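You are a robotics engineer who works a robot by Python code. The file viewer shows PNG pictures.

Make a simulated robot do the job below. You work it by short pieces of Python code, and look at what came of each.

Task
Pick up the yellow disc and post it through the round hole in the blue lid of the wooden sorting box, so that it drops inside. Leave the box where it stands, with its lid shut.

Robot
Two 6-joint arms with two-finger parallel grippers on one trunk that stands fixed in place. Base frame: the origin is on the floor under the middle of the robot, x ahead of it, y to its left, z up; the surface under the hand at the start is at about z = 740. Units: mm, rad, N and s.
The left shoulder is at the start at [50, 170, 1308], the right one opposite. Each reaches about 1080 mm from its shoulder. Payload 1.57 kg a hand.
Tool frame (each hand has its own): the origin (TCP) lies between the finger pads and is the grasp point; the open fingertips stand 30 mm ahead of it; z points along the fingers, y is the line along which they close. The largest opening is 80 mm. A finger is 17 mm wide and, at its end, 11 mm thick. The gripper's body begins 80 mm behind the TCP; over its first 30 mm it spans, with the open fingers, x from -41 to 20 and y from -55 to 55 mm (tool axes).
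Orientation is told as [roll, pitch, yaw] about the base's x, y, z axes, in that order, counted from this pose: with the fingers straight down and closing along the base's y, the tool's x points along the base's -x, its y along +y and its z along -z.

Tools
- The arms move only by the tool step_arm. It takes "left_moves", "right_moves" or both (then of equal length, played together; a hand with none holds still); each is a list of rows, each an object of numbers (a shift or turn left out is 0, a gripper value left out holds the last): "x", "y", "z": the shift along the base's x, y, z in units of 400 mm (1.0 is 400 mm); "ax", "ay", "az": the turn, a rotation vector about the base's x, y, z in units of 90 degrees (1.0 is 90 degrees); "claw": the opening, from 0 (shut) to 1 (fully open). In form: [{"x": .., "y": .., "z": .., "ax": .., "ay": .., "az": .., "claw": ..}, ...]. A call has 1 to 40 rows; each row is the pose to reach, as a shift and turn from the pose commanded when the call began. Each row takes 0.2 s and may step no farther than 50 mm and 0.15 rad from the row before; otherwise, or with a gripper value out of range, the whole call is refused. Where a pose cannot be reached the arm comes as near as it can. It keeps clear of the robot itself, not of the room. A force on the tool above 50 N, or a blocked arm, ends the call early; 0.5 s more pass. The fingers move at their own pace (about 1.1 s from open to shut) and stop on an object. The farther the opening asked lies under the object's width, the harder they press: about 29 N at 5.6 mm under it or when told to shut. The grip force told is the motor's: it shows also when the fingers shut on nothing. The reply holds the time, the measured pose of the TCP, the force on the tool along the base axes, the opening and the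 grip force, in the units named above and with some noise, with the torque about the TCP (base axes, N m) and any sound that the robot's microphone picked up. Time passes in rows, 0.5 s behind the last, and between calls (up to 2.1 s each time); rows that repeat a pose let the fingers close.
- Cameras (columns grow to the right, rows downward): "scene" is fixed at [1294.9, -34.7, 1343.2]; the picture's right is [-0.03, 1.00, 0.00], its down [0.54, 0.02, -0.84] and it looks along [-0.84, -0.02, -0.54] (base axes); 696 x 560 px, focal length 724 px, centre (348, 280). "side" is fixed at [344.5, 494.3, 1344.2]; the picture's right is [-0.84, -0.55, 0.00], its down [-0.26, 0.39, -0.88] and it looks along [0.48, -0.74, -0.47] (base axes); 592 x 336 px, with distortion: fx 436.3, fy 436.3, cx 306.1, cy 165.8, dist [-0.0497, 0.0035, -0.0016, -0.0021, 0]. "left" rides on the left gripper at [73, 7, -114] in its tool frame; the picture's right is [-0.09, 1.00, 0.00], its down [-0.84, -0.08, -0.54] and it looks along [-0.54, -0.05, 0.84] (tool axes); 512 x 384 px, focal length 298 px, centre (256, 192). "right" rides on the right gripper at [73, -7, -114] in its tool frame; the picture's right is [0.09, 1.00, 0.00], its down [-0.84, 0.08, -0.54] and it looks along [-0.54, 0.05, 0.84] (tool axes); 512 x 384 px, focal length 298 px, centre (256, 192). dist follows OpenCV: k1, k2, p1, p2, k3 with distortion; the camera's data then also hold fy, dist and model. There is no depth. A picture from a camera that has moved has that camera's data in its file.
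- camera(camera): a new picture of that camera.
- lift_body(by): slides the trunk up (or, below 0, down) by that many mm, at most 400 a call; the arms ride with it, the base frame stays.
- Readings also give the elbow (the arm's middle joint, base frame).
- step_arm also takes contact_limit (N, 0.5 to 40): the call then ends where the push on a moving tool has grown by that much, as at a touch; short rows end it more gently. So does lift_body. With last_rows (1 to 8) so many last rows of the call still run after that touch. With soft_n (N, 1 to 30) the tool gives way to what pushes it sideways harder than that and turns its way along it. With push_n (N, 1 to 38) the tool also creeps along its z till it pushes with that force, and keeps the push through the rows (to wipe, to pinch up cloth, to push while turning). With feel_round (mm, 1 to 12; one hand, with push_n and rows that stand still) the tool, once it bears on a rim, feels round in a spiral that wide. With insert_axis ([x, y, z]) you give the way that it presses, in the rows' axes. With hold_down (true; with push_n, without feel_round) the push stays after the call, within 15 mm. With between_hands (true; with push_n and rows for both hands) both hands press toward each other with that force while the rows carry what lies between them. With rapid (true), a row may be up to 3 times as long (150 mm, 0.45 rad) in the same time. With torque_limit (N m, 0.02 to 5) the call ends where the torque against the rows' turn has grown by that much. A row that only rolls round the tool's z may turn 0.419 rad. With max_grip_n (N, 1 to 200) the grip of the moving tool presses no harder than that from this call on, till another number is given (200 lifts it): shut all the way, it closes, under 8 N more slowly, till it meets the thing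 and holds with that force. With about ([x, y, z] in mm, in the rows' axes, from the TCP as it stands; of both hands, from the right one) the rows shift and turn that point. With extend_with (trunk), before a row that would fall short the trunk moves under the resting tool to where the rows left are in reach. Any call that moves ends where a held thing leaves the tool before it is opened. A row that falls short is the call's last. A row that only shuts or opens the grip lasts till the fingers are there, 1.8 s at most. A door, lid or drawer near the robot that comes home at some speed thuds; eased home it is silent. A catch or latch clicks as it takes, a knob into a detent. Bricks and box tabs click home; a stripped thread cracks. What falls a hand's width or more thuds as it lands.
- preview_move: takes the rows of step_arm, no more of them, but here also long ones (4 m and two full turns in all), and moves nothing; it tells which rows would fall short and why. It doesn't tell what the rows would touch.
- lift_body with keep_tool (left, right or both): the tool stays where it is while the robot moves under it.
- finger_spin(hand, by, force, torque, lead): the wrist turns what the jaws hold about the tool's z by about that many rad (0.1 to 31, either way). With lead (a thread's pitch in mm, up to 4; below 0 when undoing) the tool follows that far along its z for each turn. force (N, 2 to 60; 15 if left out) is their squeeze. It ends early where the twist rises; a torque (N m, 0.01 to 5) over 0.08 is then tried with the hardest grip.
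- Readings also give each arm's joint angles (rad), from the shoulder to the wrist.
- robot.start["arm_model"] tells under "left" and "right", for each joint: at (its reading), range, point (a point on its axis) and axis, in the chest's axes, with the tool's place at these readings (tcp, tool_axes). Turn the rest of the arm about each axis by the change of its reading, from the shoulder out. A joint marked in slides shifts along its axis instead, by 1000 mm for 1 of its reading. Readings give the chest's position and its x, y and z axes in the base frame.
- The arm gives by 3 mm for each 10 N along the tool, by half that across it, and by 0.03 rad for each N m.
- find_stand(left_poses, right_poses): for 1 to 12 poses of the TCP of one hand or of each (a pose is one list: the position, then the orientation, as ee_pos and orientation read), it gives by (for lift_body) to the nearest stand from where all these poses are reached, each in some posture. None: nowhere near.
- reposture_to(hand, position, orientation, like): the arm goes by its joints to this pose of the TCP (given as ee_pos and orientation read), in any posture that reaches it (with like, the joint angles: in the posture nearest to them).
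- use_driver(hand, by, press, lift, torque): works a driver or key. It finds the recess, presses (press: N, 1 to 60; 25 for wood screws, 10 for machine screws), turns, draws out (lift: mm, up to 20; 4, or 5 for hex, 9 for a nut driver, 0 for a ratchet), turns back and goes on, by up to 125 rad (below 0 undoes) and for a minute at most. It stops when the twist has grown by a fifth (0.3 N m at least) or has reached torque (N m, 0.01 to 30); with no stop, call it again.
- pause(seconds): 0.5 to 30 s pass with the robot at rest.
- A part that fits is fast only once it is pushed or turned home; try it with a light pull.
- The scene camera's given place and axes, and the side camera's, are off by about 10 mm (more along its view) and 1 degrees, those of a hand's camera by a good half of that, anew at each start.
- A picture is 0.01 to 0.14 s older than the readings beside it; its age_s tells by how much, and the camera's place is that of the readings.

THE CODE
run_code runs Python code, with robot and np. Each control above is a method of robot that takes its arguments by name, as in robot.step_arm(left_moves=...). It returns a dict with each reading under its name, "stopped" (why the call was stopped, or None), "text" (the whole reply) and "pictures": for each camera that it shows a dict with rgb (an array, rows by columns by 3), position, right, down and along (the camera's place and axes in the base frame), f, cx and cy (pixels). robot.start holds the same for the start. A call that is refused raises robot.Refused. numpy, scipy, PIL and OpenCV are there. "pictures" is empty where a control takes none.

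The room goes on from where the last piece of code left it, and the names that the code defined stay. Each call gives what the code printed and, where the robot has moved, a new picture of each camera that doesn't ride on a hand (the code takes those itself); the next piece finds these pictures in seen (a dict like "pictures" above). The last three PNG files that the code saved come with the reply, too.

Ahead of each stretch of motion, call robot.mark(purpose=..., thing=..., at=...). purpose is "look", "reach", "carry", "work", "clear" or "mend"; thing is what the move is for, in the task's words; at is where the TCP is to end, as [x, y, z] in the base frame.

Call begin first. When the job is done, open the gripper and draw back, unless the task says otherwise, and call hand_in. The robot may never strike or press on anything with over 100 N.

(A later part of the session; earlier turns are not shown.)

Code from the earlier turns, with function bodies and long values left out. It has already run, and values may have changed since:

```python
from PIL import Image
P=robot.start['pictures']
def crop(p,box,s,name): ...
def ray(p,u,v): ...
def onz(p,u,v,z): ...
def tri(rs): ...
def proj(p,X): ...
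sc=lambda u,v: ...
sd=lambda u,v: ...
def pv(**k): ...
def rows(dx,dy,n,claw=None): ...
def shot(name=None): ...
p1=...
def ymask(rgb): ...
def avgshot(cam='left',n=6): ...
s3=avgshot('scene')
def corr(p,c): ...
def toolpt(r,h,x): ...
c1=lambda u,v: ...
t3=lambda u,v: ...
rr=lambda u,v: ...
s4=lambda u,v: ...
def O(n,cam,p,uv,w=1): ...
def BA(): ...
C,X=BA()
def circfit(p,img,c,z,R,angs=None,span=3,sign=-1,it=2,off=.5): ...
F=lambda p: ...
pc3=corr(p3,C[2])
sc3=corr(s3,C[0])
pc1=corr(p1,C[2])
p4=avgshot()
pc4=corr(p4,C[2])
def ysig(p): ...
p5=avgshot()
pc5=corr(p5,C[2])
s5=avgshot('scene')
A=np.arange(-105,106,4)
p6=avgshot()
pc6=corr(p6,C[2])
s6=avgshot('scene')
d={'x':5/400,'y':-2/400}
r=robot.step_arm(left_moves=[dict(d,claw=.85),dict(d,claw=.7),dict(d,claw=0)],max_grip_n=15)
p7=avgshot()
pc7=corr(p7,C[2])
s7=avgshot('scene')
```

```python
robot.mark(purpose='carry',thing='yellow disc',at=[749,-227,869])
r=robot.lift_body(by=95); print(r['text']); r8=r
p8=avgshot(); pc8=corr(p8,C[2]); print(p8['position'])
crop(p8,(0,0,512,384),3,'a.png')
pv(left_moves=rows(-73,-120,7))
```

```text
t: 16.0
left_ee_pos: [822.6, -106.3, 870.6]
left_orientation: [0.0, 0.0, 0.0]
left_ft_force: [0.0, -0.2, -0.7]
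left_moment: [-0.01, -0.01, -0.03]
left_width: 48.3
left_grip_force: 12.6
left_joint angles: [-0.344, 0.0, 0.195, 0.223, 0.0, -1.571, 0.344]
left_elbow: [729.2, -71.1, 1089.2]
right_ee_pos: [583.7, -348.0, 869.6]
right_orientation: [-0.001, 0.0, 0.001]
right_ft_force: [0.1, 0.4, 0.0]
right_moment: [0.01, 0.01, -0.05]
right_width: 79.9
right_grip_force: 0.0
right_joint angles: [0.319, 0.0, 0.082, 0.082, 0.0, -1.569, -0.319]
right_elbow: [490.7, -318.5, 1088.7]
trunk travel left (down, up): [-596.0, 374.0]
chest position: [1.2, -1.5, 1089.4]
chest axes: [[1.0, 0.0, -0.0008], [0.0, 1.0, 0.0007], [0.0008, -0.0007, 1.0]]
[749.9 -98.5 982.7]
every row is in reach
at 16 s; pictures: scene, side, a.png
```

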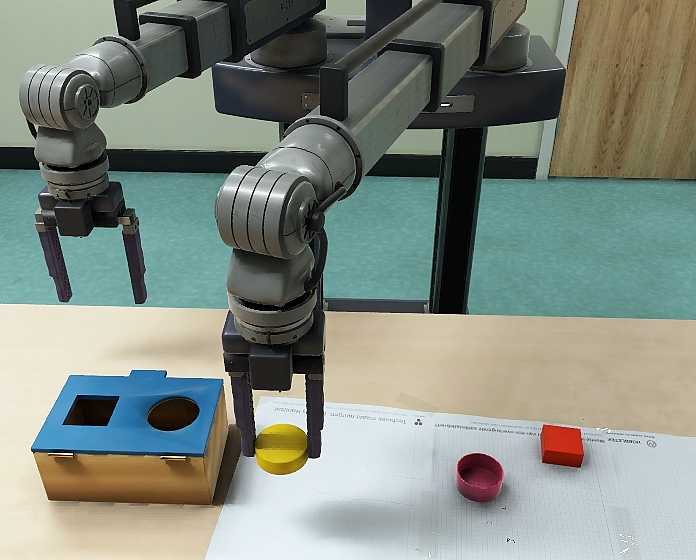

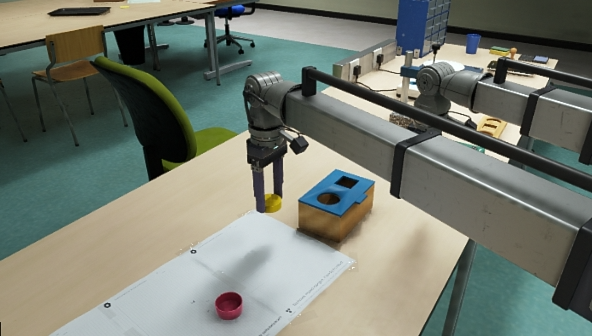

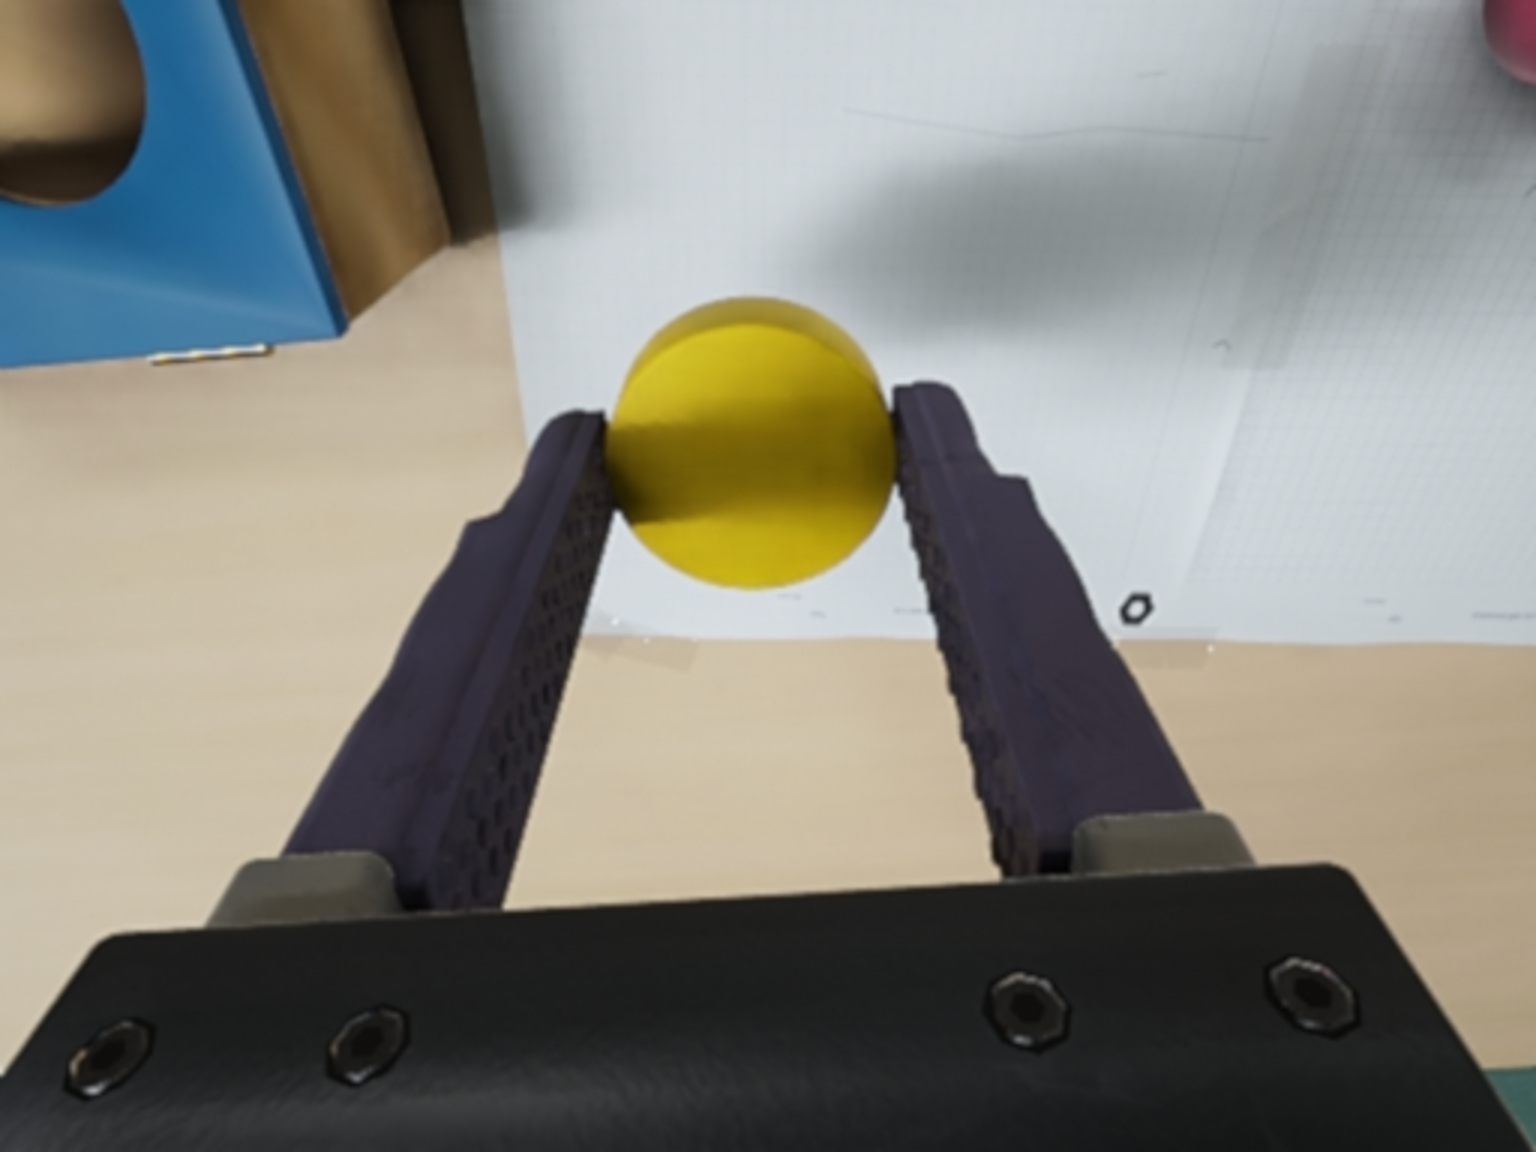

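```python
def ychr(p):
    f=F(p); return (f[...,0]-f[...,2])
def discpos(p,pc):
    tcp=np.array(p['position'])+[72,-8.3,-113.7]
    Ad=np.r_[np.arange(-65,66,3)]
    c,D,e=circfit(pc,ychr(p),tcp[:2],tcp[2]-22,24.3,angs=Ad,it=3)
    return c,D,e,tcp
print('disc',discpos(p8,pc8)); print('disc on table',discpos(p7,pc7))
for z in (811,812,813,814):
    print(z,circfit(pc8,-ychr(p8),[749,-227],z,26,angs=np.arange(-15,110,3),sign=1,it=3),onz(pc8,*t3(337,337),z),circfit(pc1,-ychr(p1),[749,-227],z,26,sign=1)[:2])
print(tri([ray(pc8,*t3(337,337)),ray(pc5,*t3(228,453)),ray(pc1,*c1(1211,770))]))
```

```text
disc (array([ 822.65, -107.38]), np.float64(47.84677606258582), np.float64(0.028466012688188158), array([ 821.9, -106.8,  869. ]))
disc on table (array([ 823.16, -107.47]), np.float64(48.18030914175862), np.float64(0.026010596530708696), array([ 822. , -106.9,  774.7]))
811 (array([ 750.86, -228.37]), np.float64(51.55296854113039), np.float64(0.12261151989172703)) [ 804.51 -187.1   811.  ] (array([ 749.26, -228.02]), np.float64(52.43073273052159))
812 (array([ 750.9 , -227.61]), np.float64(51.22678694319201), np.float64(0.12187363416082242)) [ 804.22 -186.58  812.  ] (array([ 749.06, -227.59]), np.float64(52.29529022153345))
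813 (array([ 751.33, -226.67]), np.float64(50.14071545409487), np.float64(0.13994316202894375)) [ 803.94 -186.07  813.  ] (array([ 748.85, -227.17]), np.float64(52.162185140145304))
814 (array([ 751.35, -225.92]), np.float64(49.848112987229094), np.float64(0.13905924926980617)) [ 803.66 -185.56  814.  ] (array([ 748.65, -226.74]), np.float64(52.0265988801093))
(array([ 803.47, -185.09,  814.79]), [0.1, 0.9, 0.8])
at 16 s; pictures: none, as the robot has not moved
```

```python
r=robot.step_arm(left_moves=rows(-72.8,-119.6,7)); print(r['text'])
p9=avgshot(); pc9=corr(p9,C[2]); print(p9['position'])
crop(p9,(100,0,420,260),4,'a.png')
print('disc',discpos(p9,pc9))
for z in (811,812,813,814,815):
    print(z,circfit(pc9,-ychr(p9),[749.5,-227],z,26,angs=np.arange(125,236,3),sign=1,it=3,span=2))
s9=avgshot('scene'); crop(s9,(110,340,250,470),8,'b.png')
```

```text
t: 17.8
left_ee_pos: [750.3, -226.2, 868.9]
left_orientation: [0.0, 0.0, 0.0]
left_ft_force: [0.6, 0.1, 0.0]
left_moment: [-0.03, 0.0, -0.02]
left_width: 48.3
left_grip_force: 13.5
left_joint angles: [-0.517, 0.0, 0.188, 0.215, 0.0, -1.571, 0.517]
left_elbow: [661.3, -176.1, 1091.2]
right_ee_pos: [583.5, -348.1, 869.7]
right_orientation: [-0.001, 0.0, 0.001]
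right_ft_force: [0.1, 0.9, -0.2]
right_moment: [0.01, 0.0, 0.02]
right_width: 79.9
right_grip_force: 0.2
right_joint angles: [0.321, 0.0, 0.082, 0.082, 0.0, -1.569, -0.319]
right_elbow: [490.7, -318.5, 1088.7]
left joints allow a turn about the tool's z of: [3.491, -2.443]
trunk travel left (down, up): [-596.0, 374.0]
chest position: [1.0, -1.6, 1089.4]
chest axes: [[1.0, 0.0, -0.0006], [0.0, 1.0, 0.0008], [0.0006, -0.0008, 1.0]]
[ 677.4 -218.7  982.8]
disc (array([ 750.4 , -227.49]), np.float64(48.51400943290485), np.float64(0.015380316152690199), array([ 749.4, -227. ,  869.1]))
811 (array([ 752.82, -228.46]), np.float64(56.02892719286417), np.float64(0.052245978088418354))
812 (array([ 752.42, -228.41]), np.float64(55.70194838967015), np.float64(0.05201393458296977))
813 (array([ 752.02, -228.35]), np.float64(55.375259470850665), np.float64(0.05159785092747882))
814 (array([ 751.62, -228.3 ]), np.float64(55.048230317496056), np.float64(0.05126278446018517))
815 (array([ 751.21, -228.24]), np.float64(54.72138526479534), np.float64(0.05095425974920076))
at 18 s; pictures: scene, side, a.png, b.png
```

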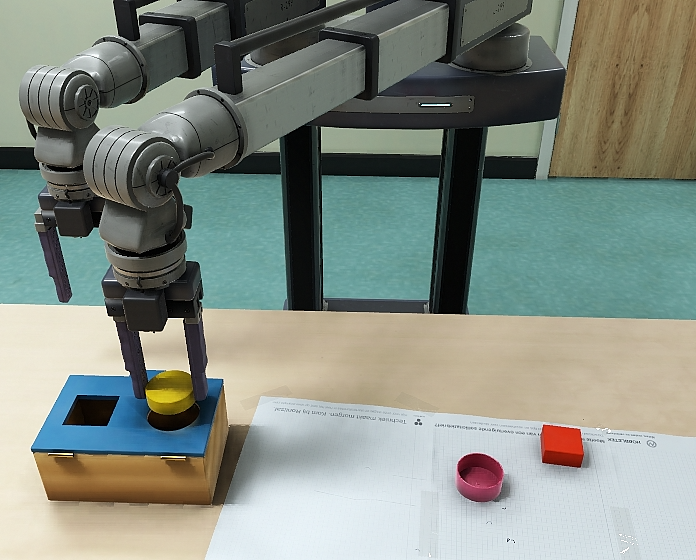

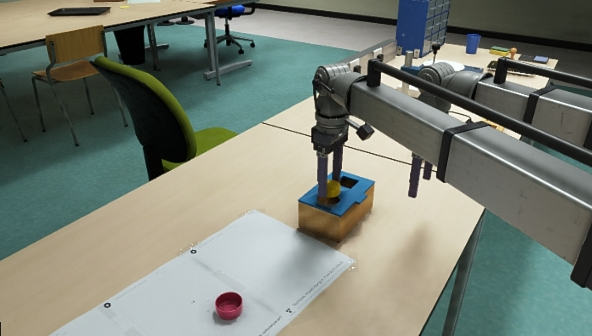

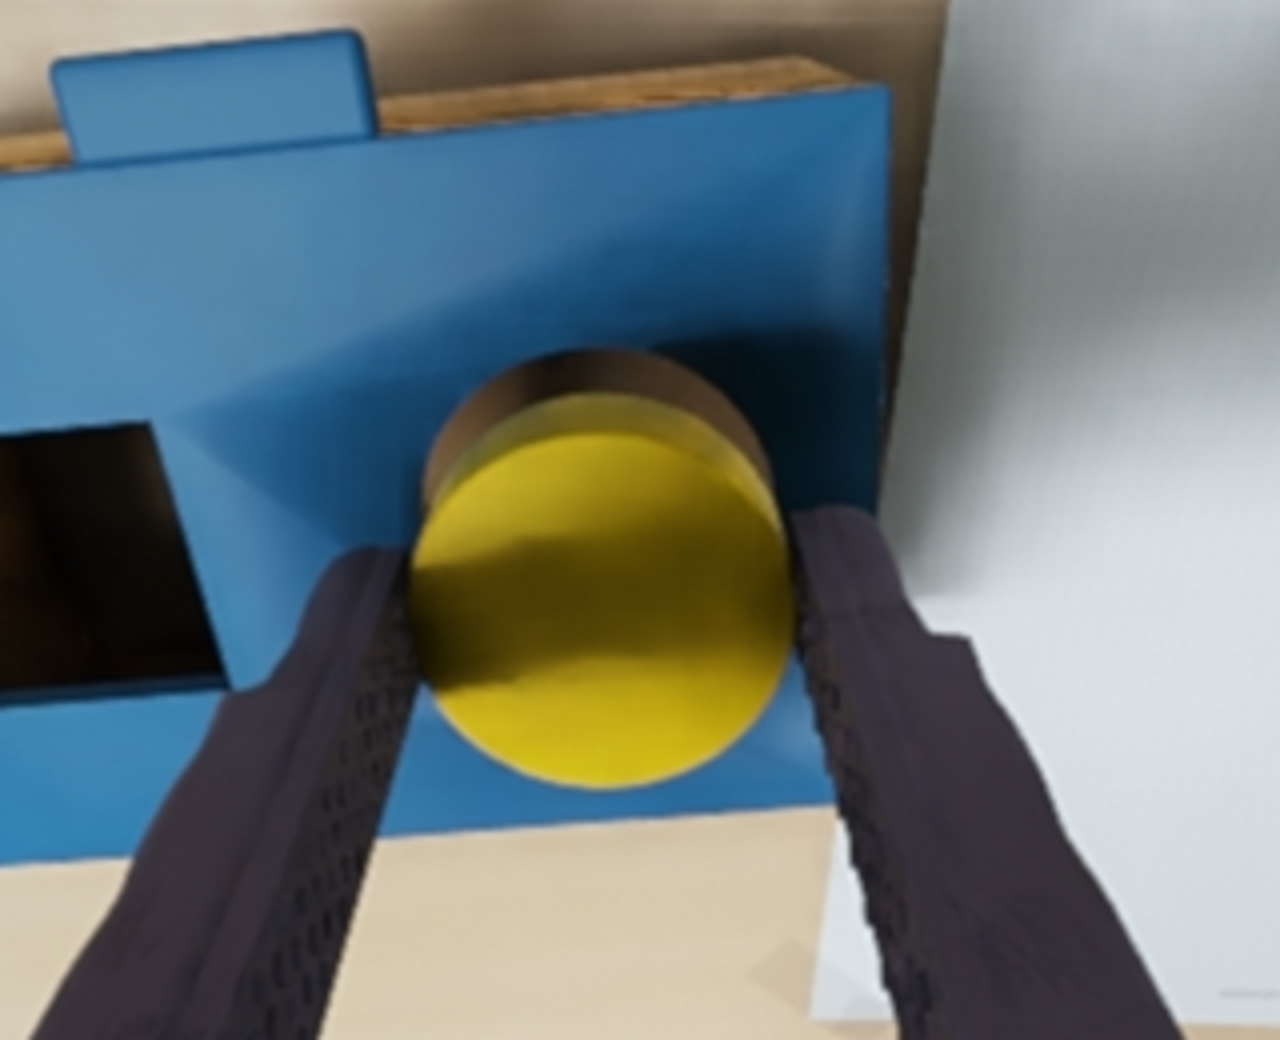

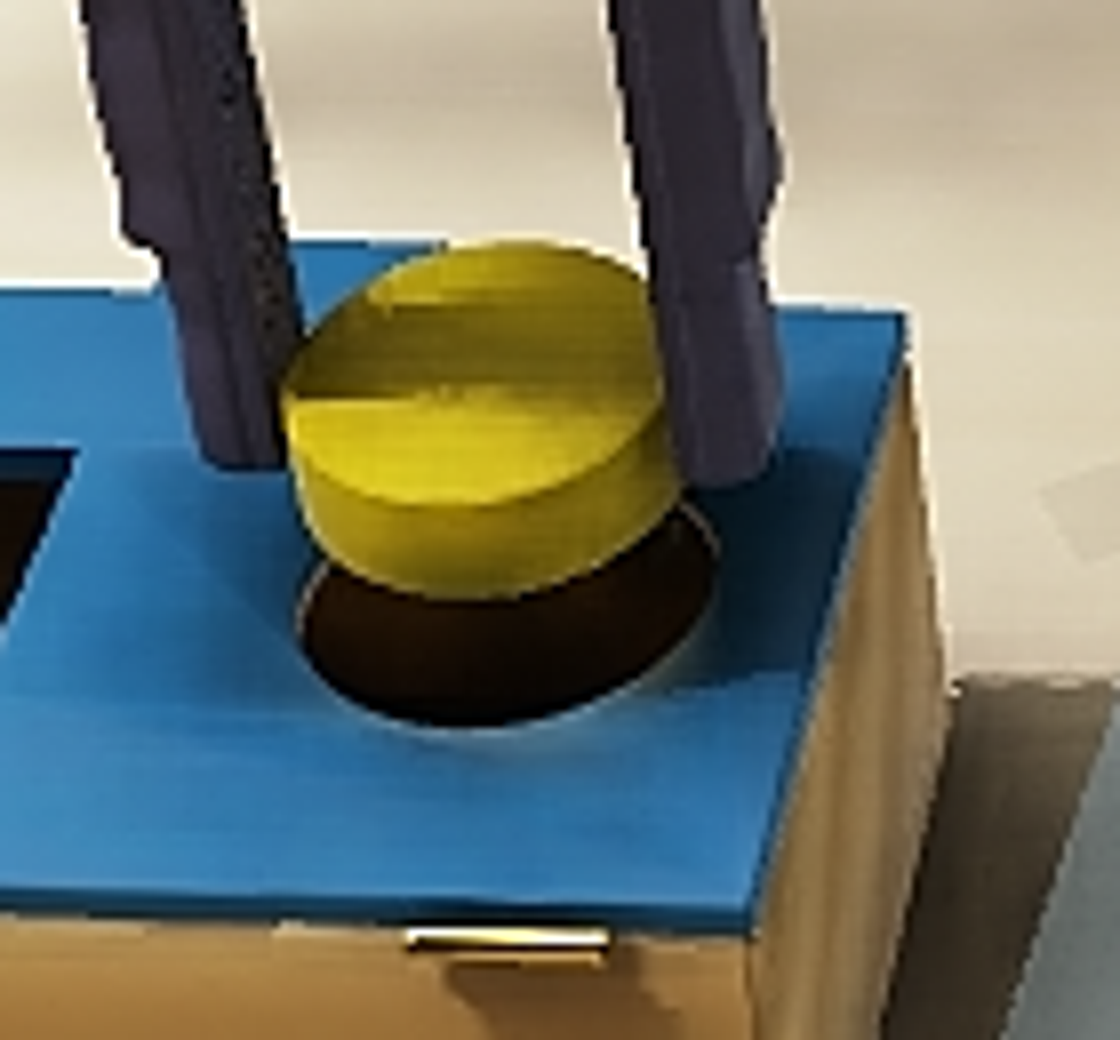

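```python
h=lambda u,v:(100+u/4,v/4)
for z in (812,814): print(z,onz(pc9,*h(600,117),z),onz(pc9,*h(600,820),z),onz(pc9,*h(889,86),z),onz(pc9,*h(150,421),z))
robot.mark(purpose='carry',thing='yellow disc',at=[750,-227,845])
r=robot.lift_body(by=-24,contact_limit=4); print(r['text'],r['stopped'])
p10=avgshot(); pc10=corr(p10,C[2]); print(p10['position'])
crop(p10,(100,0,420,260),4,'a.png')
print('disc',discpos(p10,pc10))
s10=avgshot('scene'); crop(s10,(110,340,250,470),8,'b.png')
```

```text
812 [ 696.7  -222.76  812.  ] [ 804.94 -233.66  812.  ] [ 696.53 -186.58  812.  ] [ 729.12 -290.89  812.  ]
814 [ 696.55 -222.72  814.  ] [ 803.52 -233.49  814.  ] [ 696.38 -186.96  814.  ] [ 728.59 -290.05  814.  ]
t: 20.2
left_ee_pos: [749.4, -226.7, 846.3]
left_orientation: [-0.001, -0.002, 0.0]
left_ft_force: [1.2, 0.3, 3.9]
left_moment: [-0.06, -0.01, 0.02]
left_width: 48.3
left_grip_force: 13.3
left_joint angles: [-0.515, 0.0, 0.188, 0.215, 0.0, -1.571, 0.515]
left_elbow: [661.8, -175.4, 1068.8]
right_ee_pos: [584.4, -348.1, 846.8]
right_orientation: [-0.001, 0.0, 0.001]
right_ft_force: [-0.9, 0.9, 1.6]
right_moment: [-0.01, -0.01, 0.05]
right_width: 79.9
right_grip_force: 0.1
right_joint angles: [0.319, 0.0, 0.08, 0.08, 0.0, -1.569, -0.319]
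right_elbow: [487.1, -314.0, 1068.1]
trunk travel left (down, up): [-573.0, 397.0]
chest position: [-0.4, -1.0, 1066.3]
chest axes: [[1.0, 0.0, -0.0003], [0.0, 1.0, 0.0007], [0.0003, -0.0007, 1.0]]
stopped: the force on the tool changed by as much as was asked; the commanded pose is now the measured one the force on the tool changed by as much as was asked; the commanded pose is now the measured one
[ 677.2 -217.8  959.9]
disc (array([ 750.17, -226.75]), np.float64(49.59734516200644), np.float64(0.05411490483560222), array([ 749.2, -226.1,  846.2]))
at 20 s; pictures: scene, side, a.png, b.png
```

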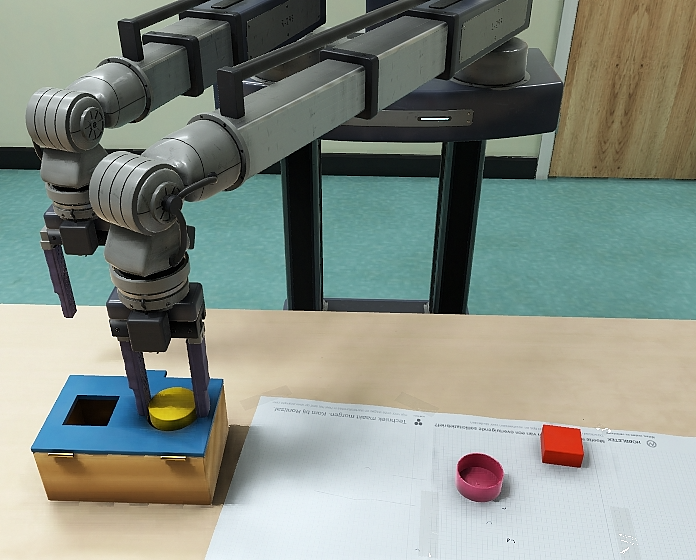

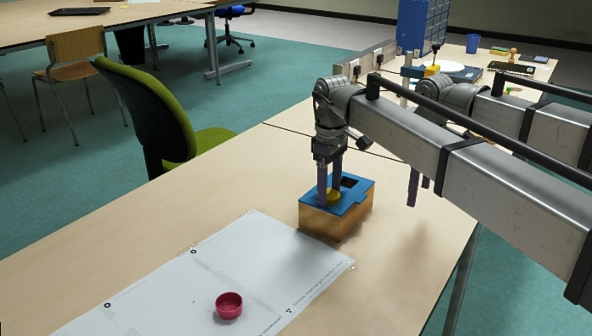

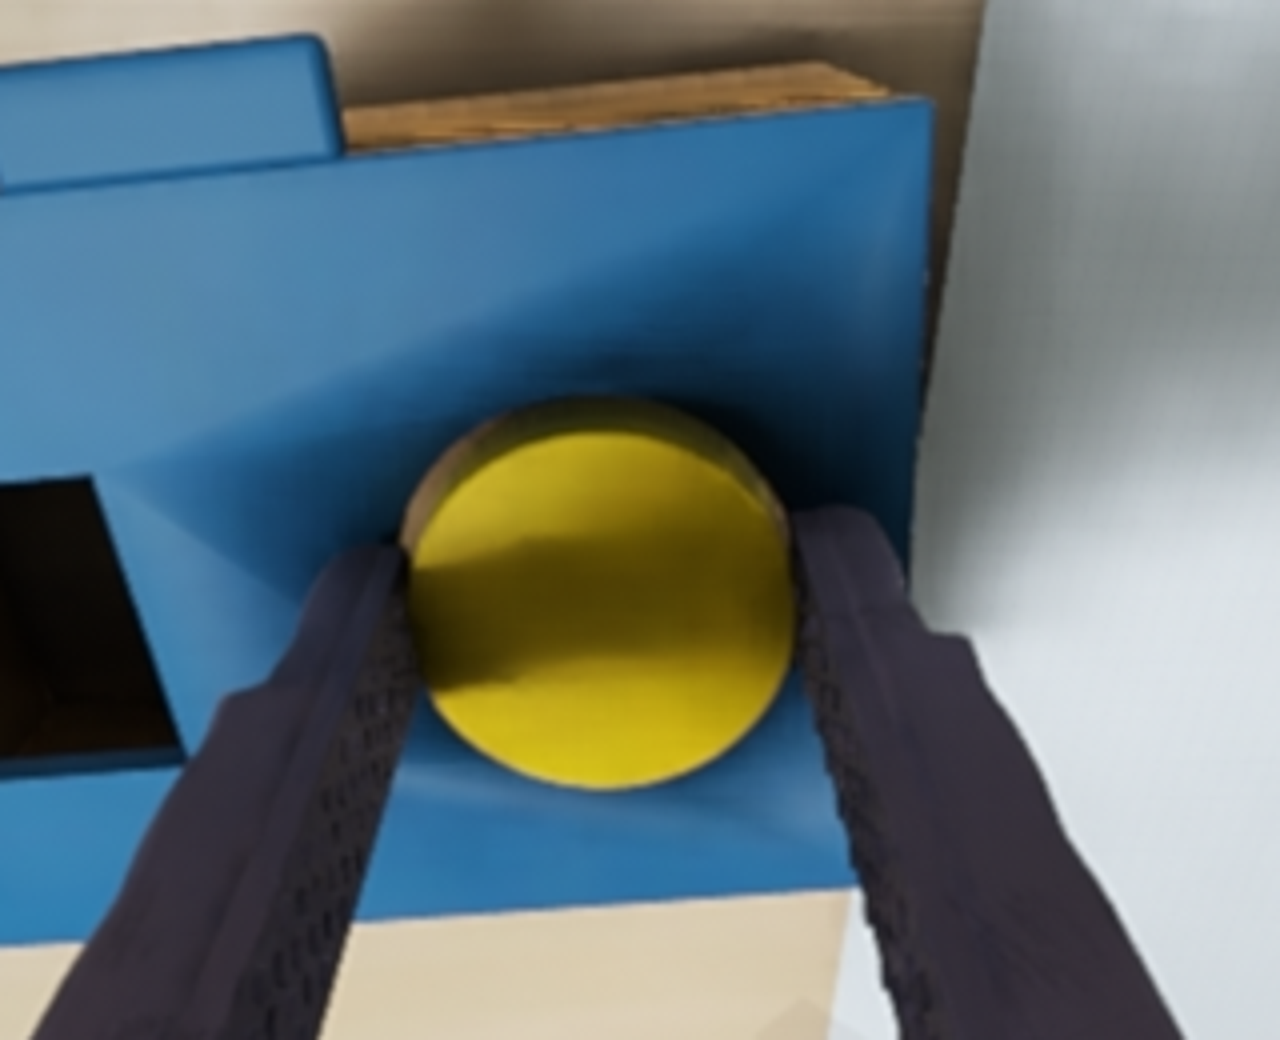

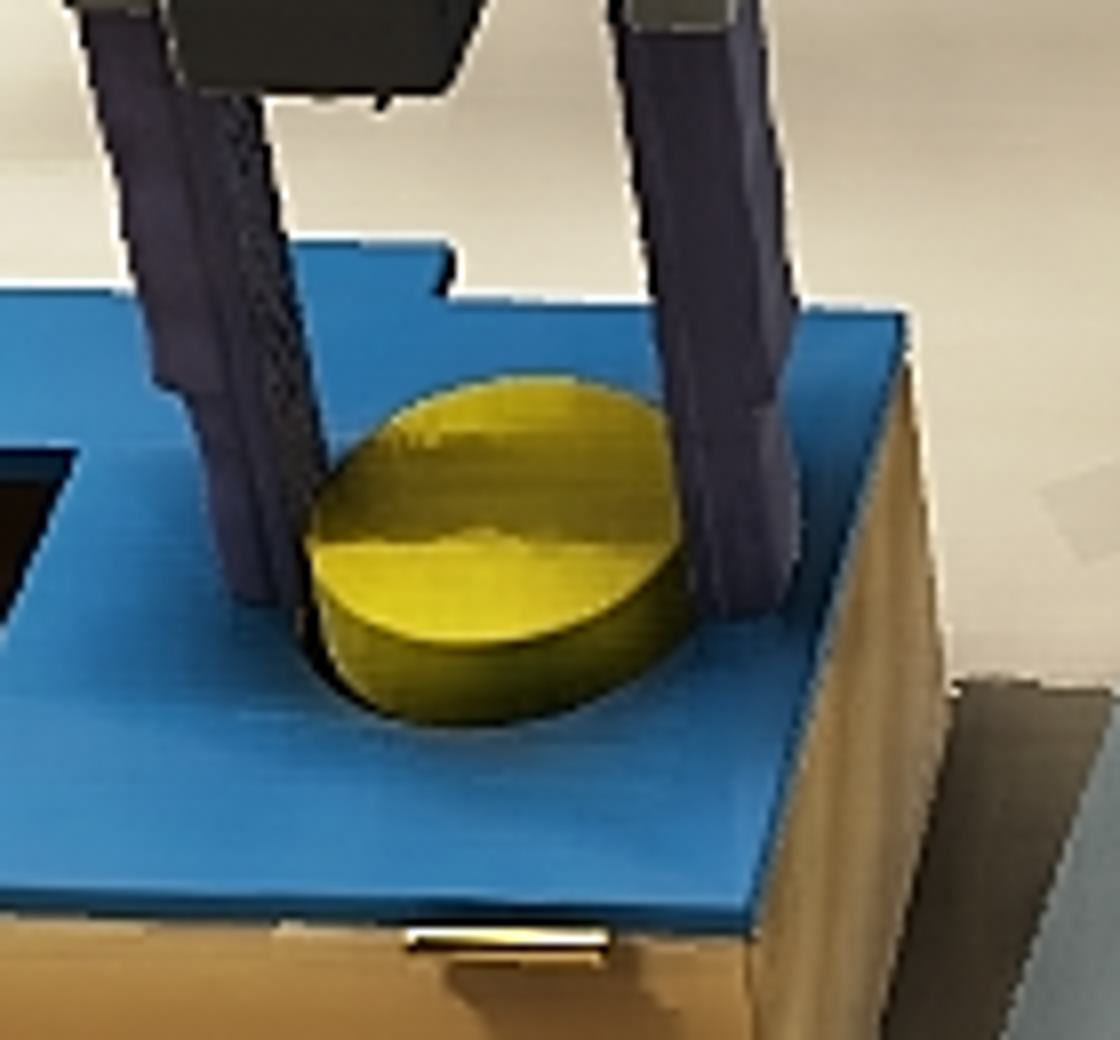

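```python
p11=avgshot(n=10); pc11=corr(p11,C[2]); print(p11['position'])
box=(185,85,315,210); s=9
im=(255*(F(p11)/255)**0.55).astype(np.uint8)
im=np.array(Image.fromarray(im).crop(box).resize(((box[2]-box[0])*s,(box[3]-box[1])*s),Image.BICUBIC))
Image.fromarray(im).save('a.png')
f=F(p11); blue=(f[...,2]-f[...,0])/(f.sum(2)+20)
for z in (811,813,815): print(z,circfit(pc11,blue,[750.5,-228],z,26.3,angs=np.arange(110,252,3),sign=1,it=3,span=2))
print(circfit(pc11,-blue,[750.2,-226.8],846.2-22,24.3,angs=np.arange(-60,61,3),it=3,span=2))
```

```text
[ 677.2 -217.8  959.9]
811 (array([ 753.76, -227.65]), np.float64(57.520880939649714), np.float64(0.18862123645648943))
813 (array([ 752.81, -227.53]), np.float64(56.74687936523052), np.float64(0.1871614126588721))
815 (array([ 751.87, -227.4 ]), np.float64(55.97070983574981), np.float64(0.18617949692906066))
(array([ 749.85, -226.72]), np.float64(51.203622769731844), np.float64(0.11750245706666362))
at 20 s; pictures: a.png
```

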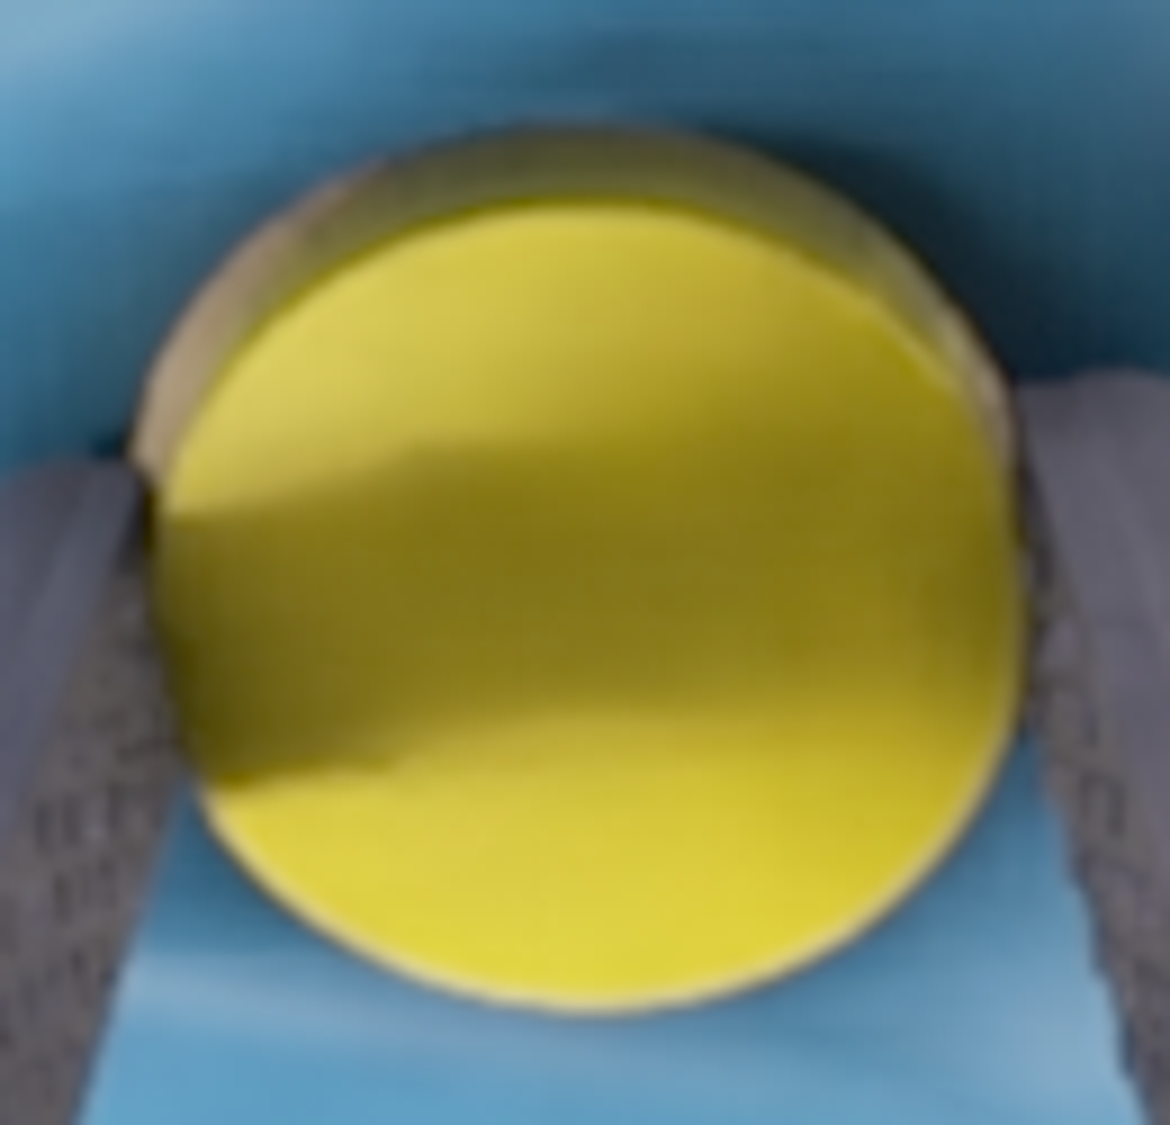

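```python
robot.mark(purpose='clear',thing='yellow disc',at=[749.5,-226.7,846])
r=robot.step_arm(left_moves=[{'claw':.73}]); print(r['text'])
p12=avgshot(n=3); crop(p12,(100,0,420,260),4,'a.png')
s12=avgshot('scene',3); crop(s12,(110,340,250,470),8,'b.png')
```

```text
t: 21.4
left_ee_pos: [749.4, -226.4, 847.3]
left_orientation: [-0.001, -0.002, 0.0]
left_ft_force: [1.1, 1.6, 3.9]
left_mean force: [-0.14, -0.09, 3.92]
left_moment: [-0.07, 0.0, 0.01]
left_width: 58.4
left_grip_force: 0.0
left_joint angles: [-0.515, 0.0, 0.188, 0.215, 0.0, -1.571, 0.515]
left_elbow: [661.5, -178.8, 1070.2]
right_ee_pos: [584.4, -348.1, 846.8]
right_orientation: [-0.001, 0.0, 0.001]
right_ft_force: [-0.4, -0.5, -0.8]
right_mean force: [-0.15, 0.33, 0.03]
right_moment: [0.0, -0.02, -0.03]
right_width: 79.9
right_grip_force: 0.1
right_joint angles: [0.319, 0.0, 0.08, 0.08, 0.0, -1.569, -0.319]
right_elbow: [487.1, -314.0, 1068.1]
left joints allow a turn about the tool's z of: [3.491, -2.443]
trunk travel left (down, up): [-573.0, 397.0]
chest position: [-0.5, -1.0, 1066.3]
chest axes: [[1.0, 0.0, -0.0003], [0.0, 1.0, 0.0007], [0.0003, -0.0007, 1.0]]
at 22 s; pictures: scene, side, a.png, b.png
```

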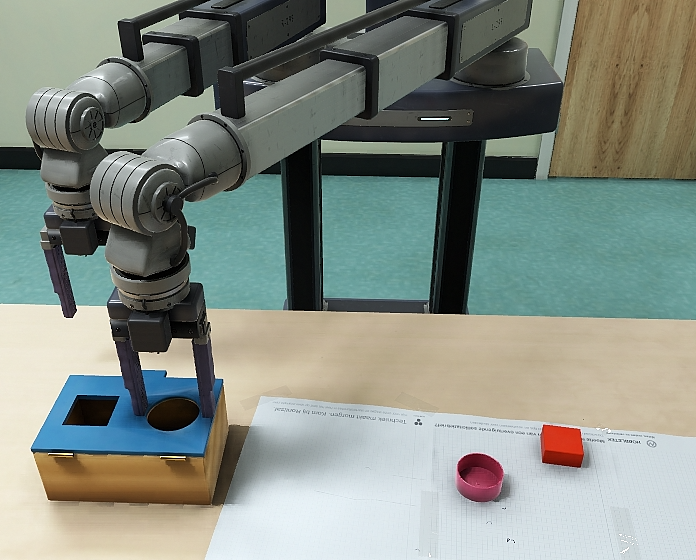

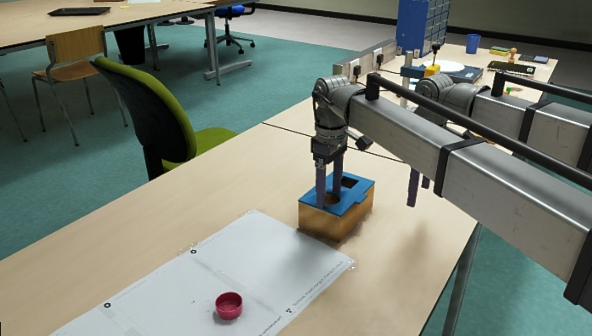

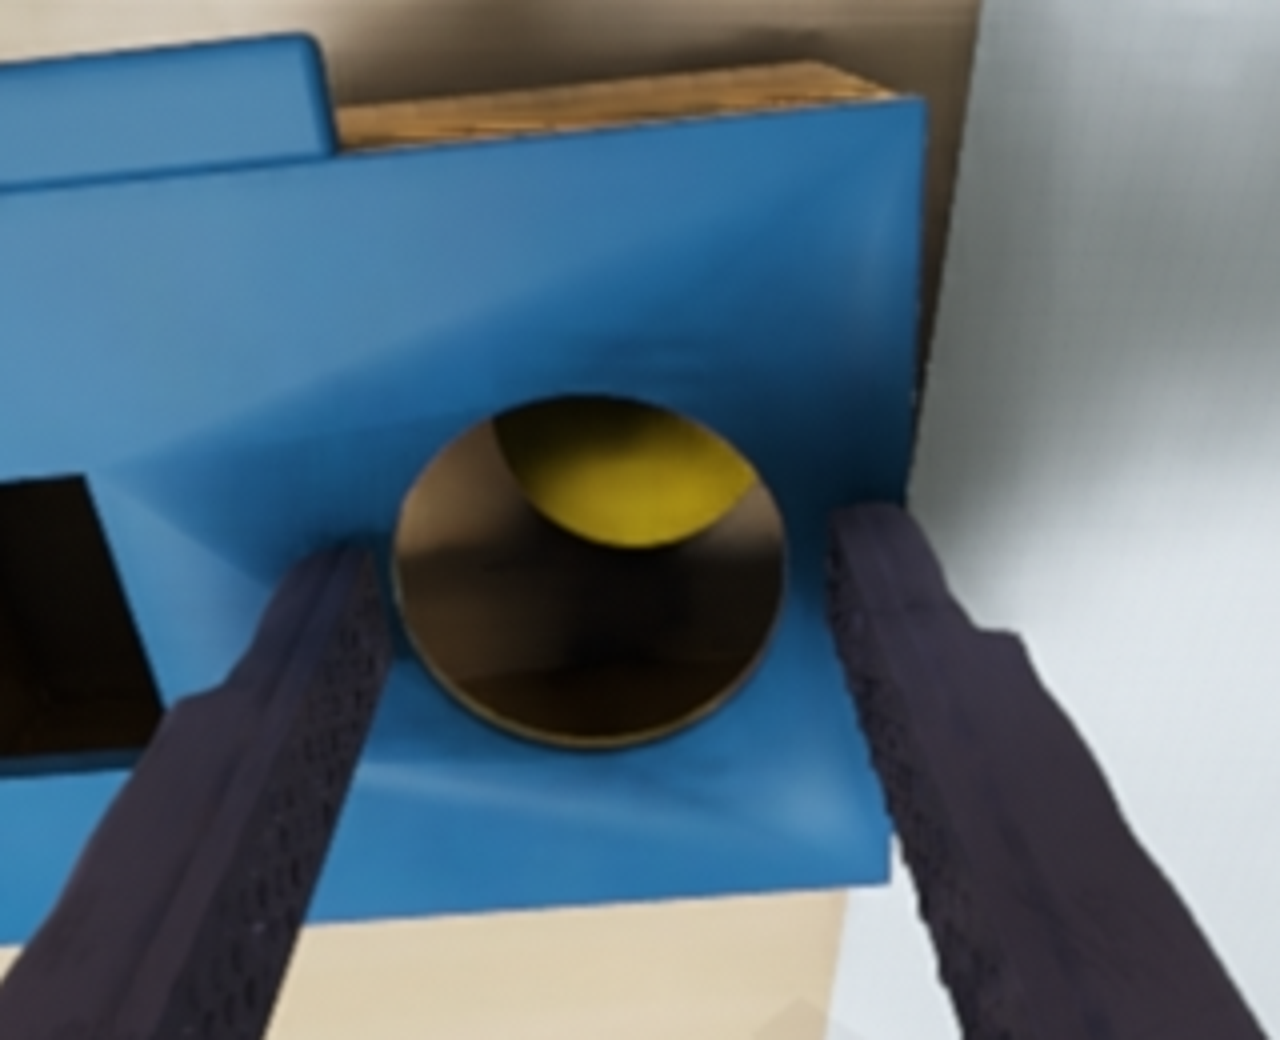

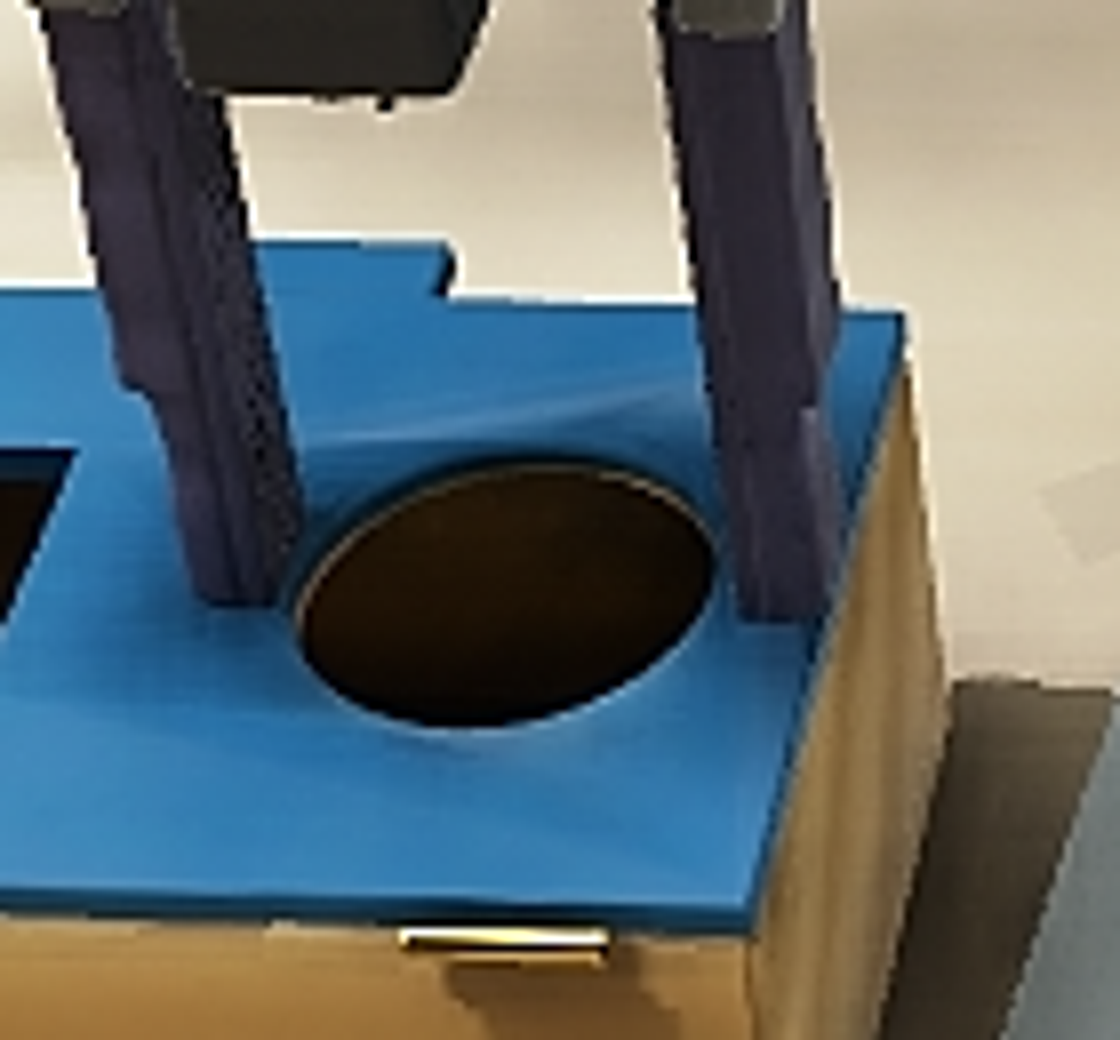

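```python
robot.mark(purpose='clear',thing='wooden sorting box',at=[749.5,-226.7,977])
r=robot.lift_body(by=130); print(r['text'])
p13=avgshot(n=3); crop(p13,(100,0,420,260),4,'a.png')
s13=avgshot('scene',3)
Image.fromarray(np.vstack([P['scene']['rgb'][350:540],s13['rgb'][350:540]])).resize((1392,760),Image.BICUBIC).save('b.png')
```

```text
t: 23.7
left_ee_pos: [750.1, -226.5, 976.6]
left_orientation: [0.0, -0.002, 0.0]
left_ft_force: [0.4, 0.1, -0.1]
left_moment: [-0.01, -0.01, -0.01]
left_width: 58.4
left_grip_force: 0.0
left_joint angles: [-0.517, 0.0, 0.188, 0.215, 0.0, -1.571, 0.517]
left_elbow: [661.8, -177.3, 1198.1]
right_ee_pos: [584.0, -348.7, 975.6]
right_orientation: [-0.001, 0.0, 0.001]
right_ft_force: [0.0, 0.3, -0.3]
right_moment: [0.0, 0.02, 0.01]
right_width: 79.9
right_grip_force: 0.0
right_joint angles: [0.319, 0.0, 0.08, 0.08, 0.0, -1.569, -0.319]
right_elbow: [488.1, -316.2, 1198.8]
trunk travel left (down, up): [-703.0, 267.0]
chest position: [1.1, -1.0, 1196.6]
chest axes: [[1.0, 0.0, -0.0007], [0.0, 1.0, 0.0008], [0.0007, -0.0008, 1.0]]
at 24 s; pictures: scene, side, a.png, b.png
```

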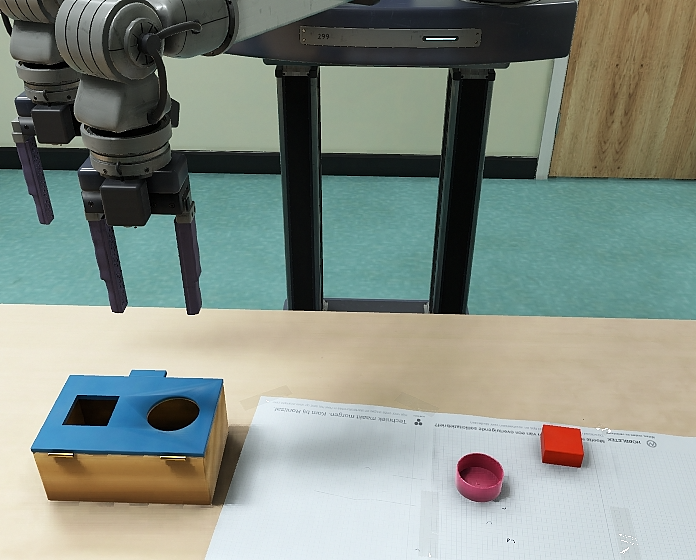

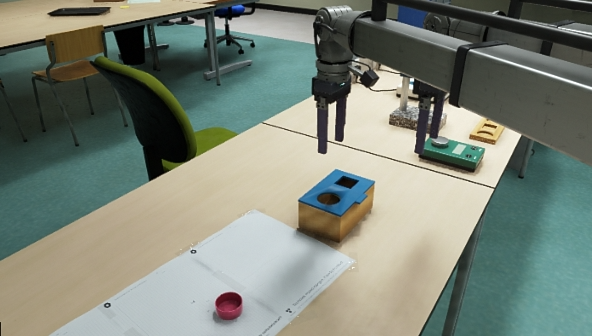

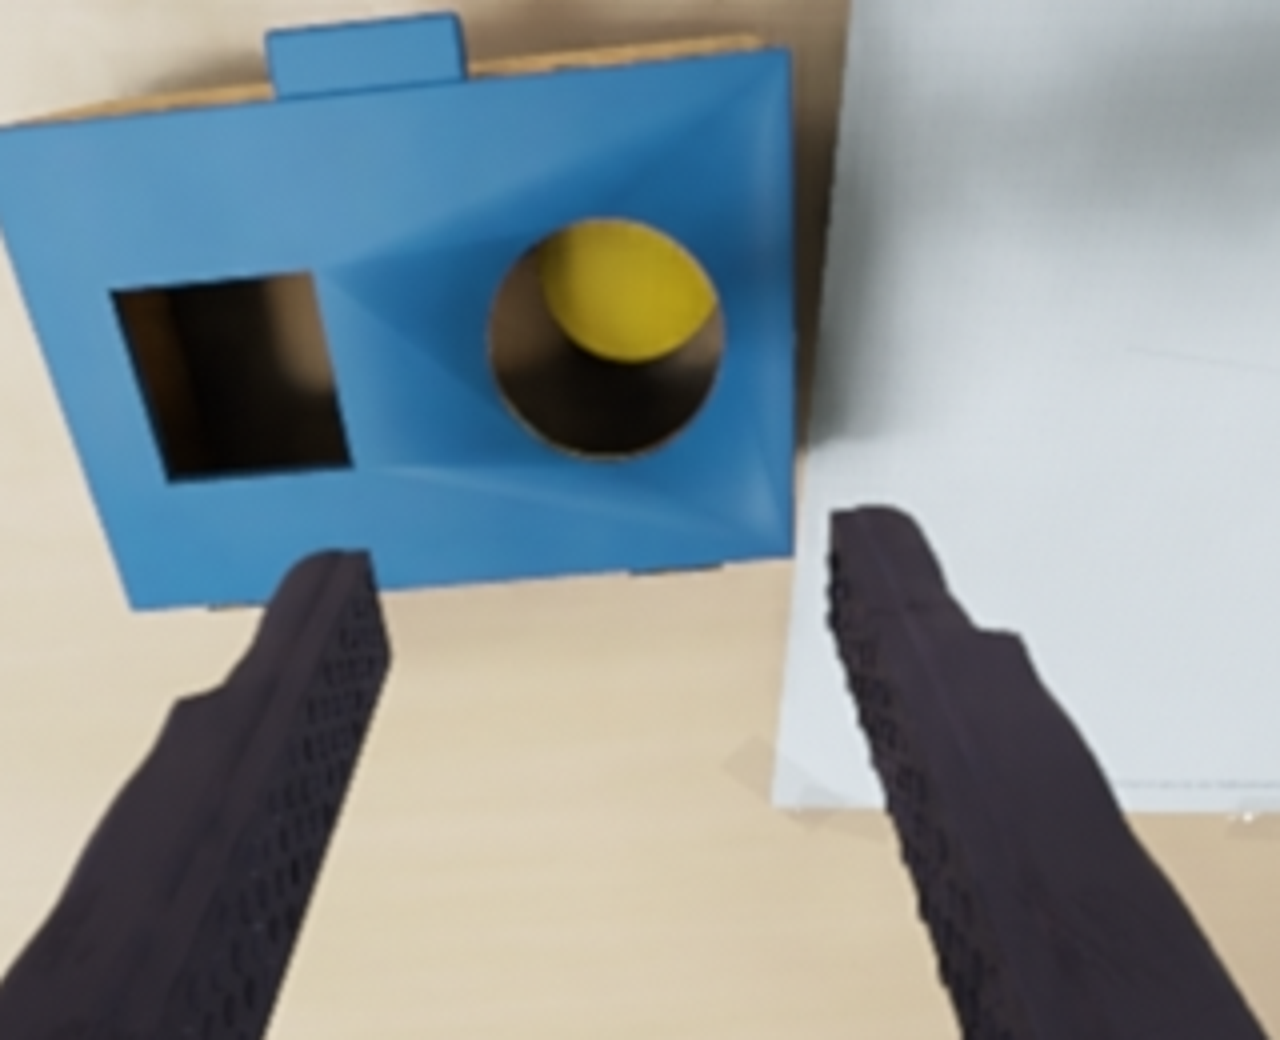

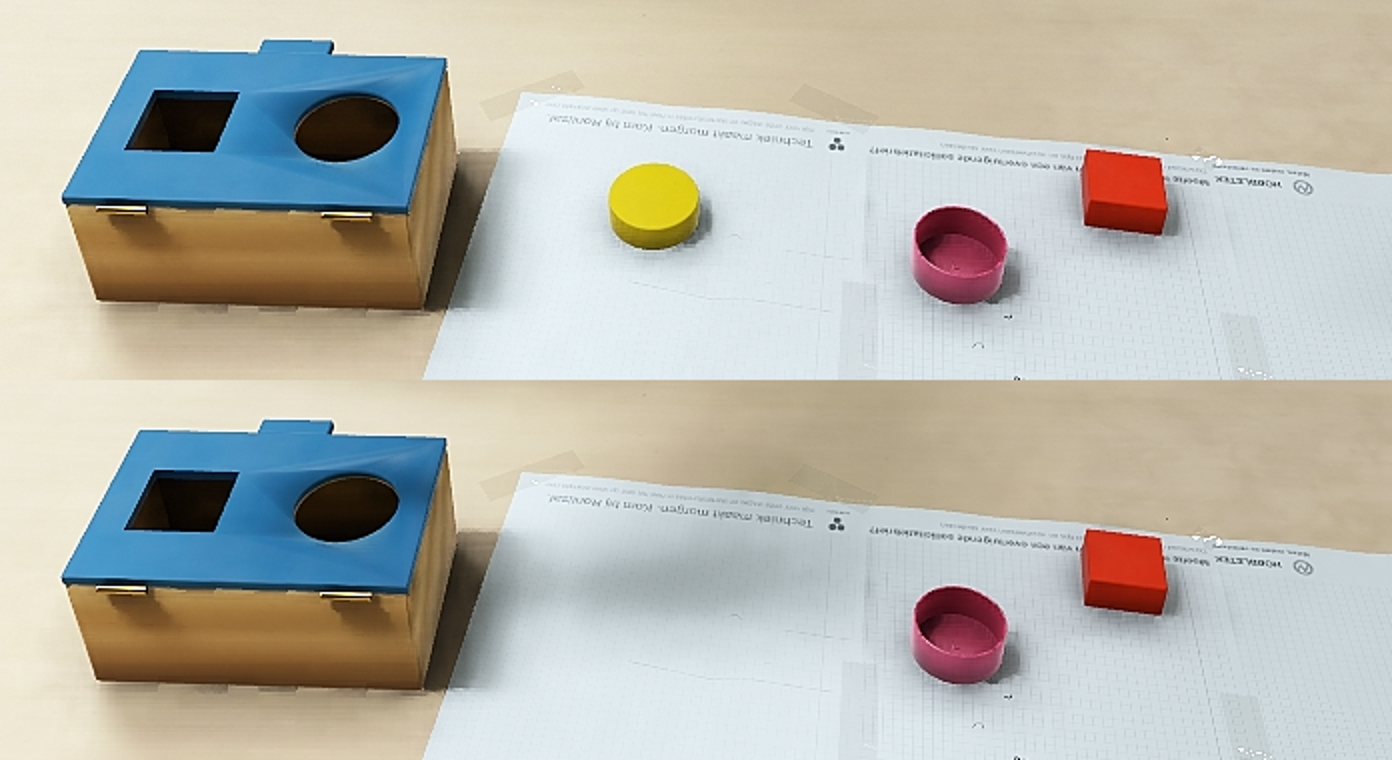

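Request:
hand_in()

```text
Handed in.
```

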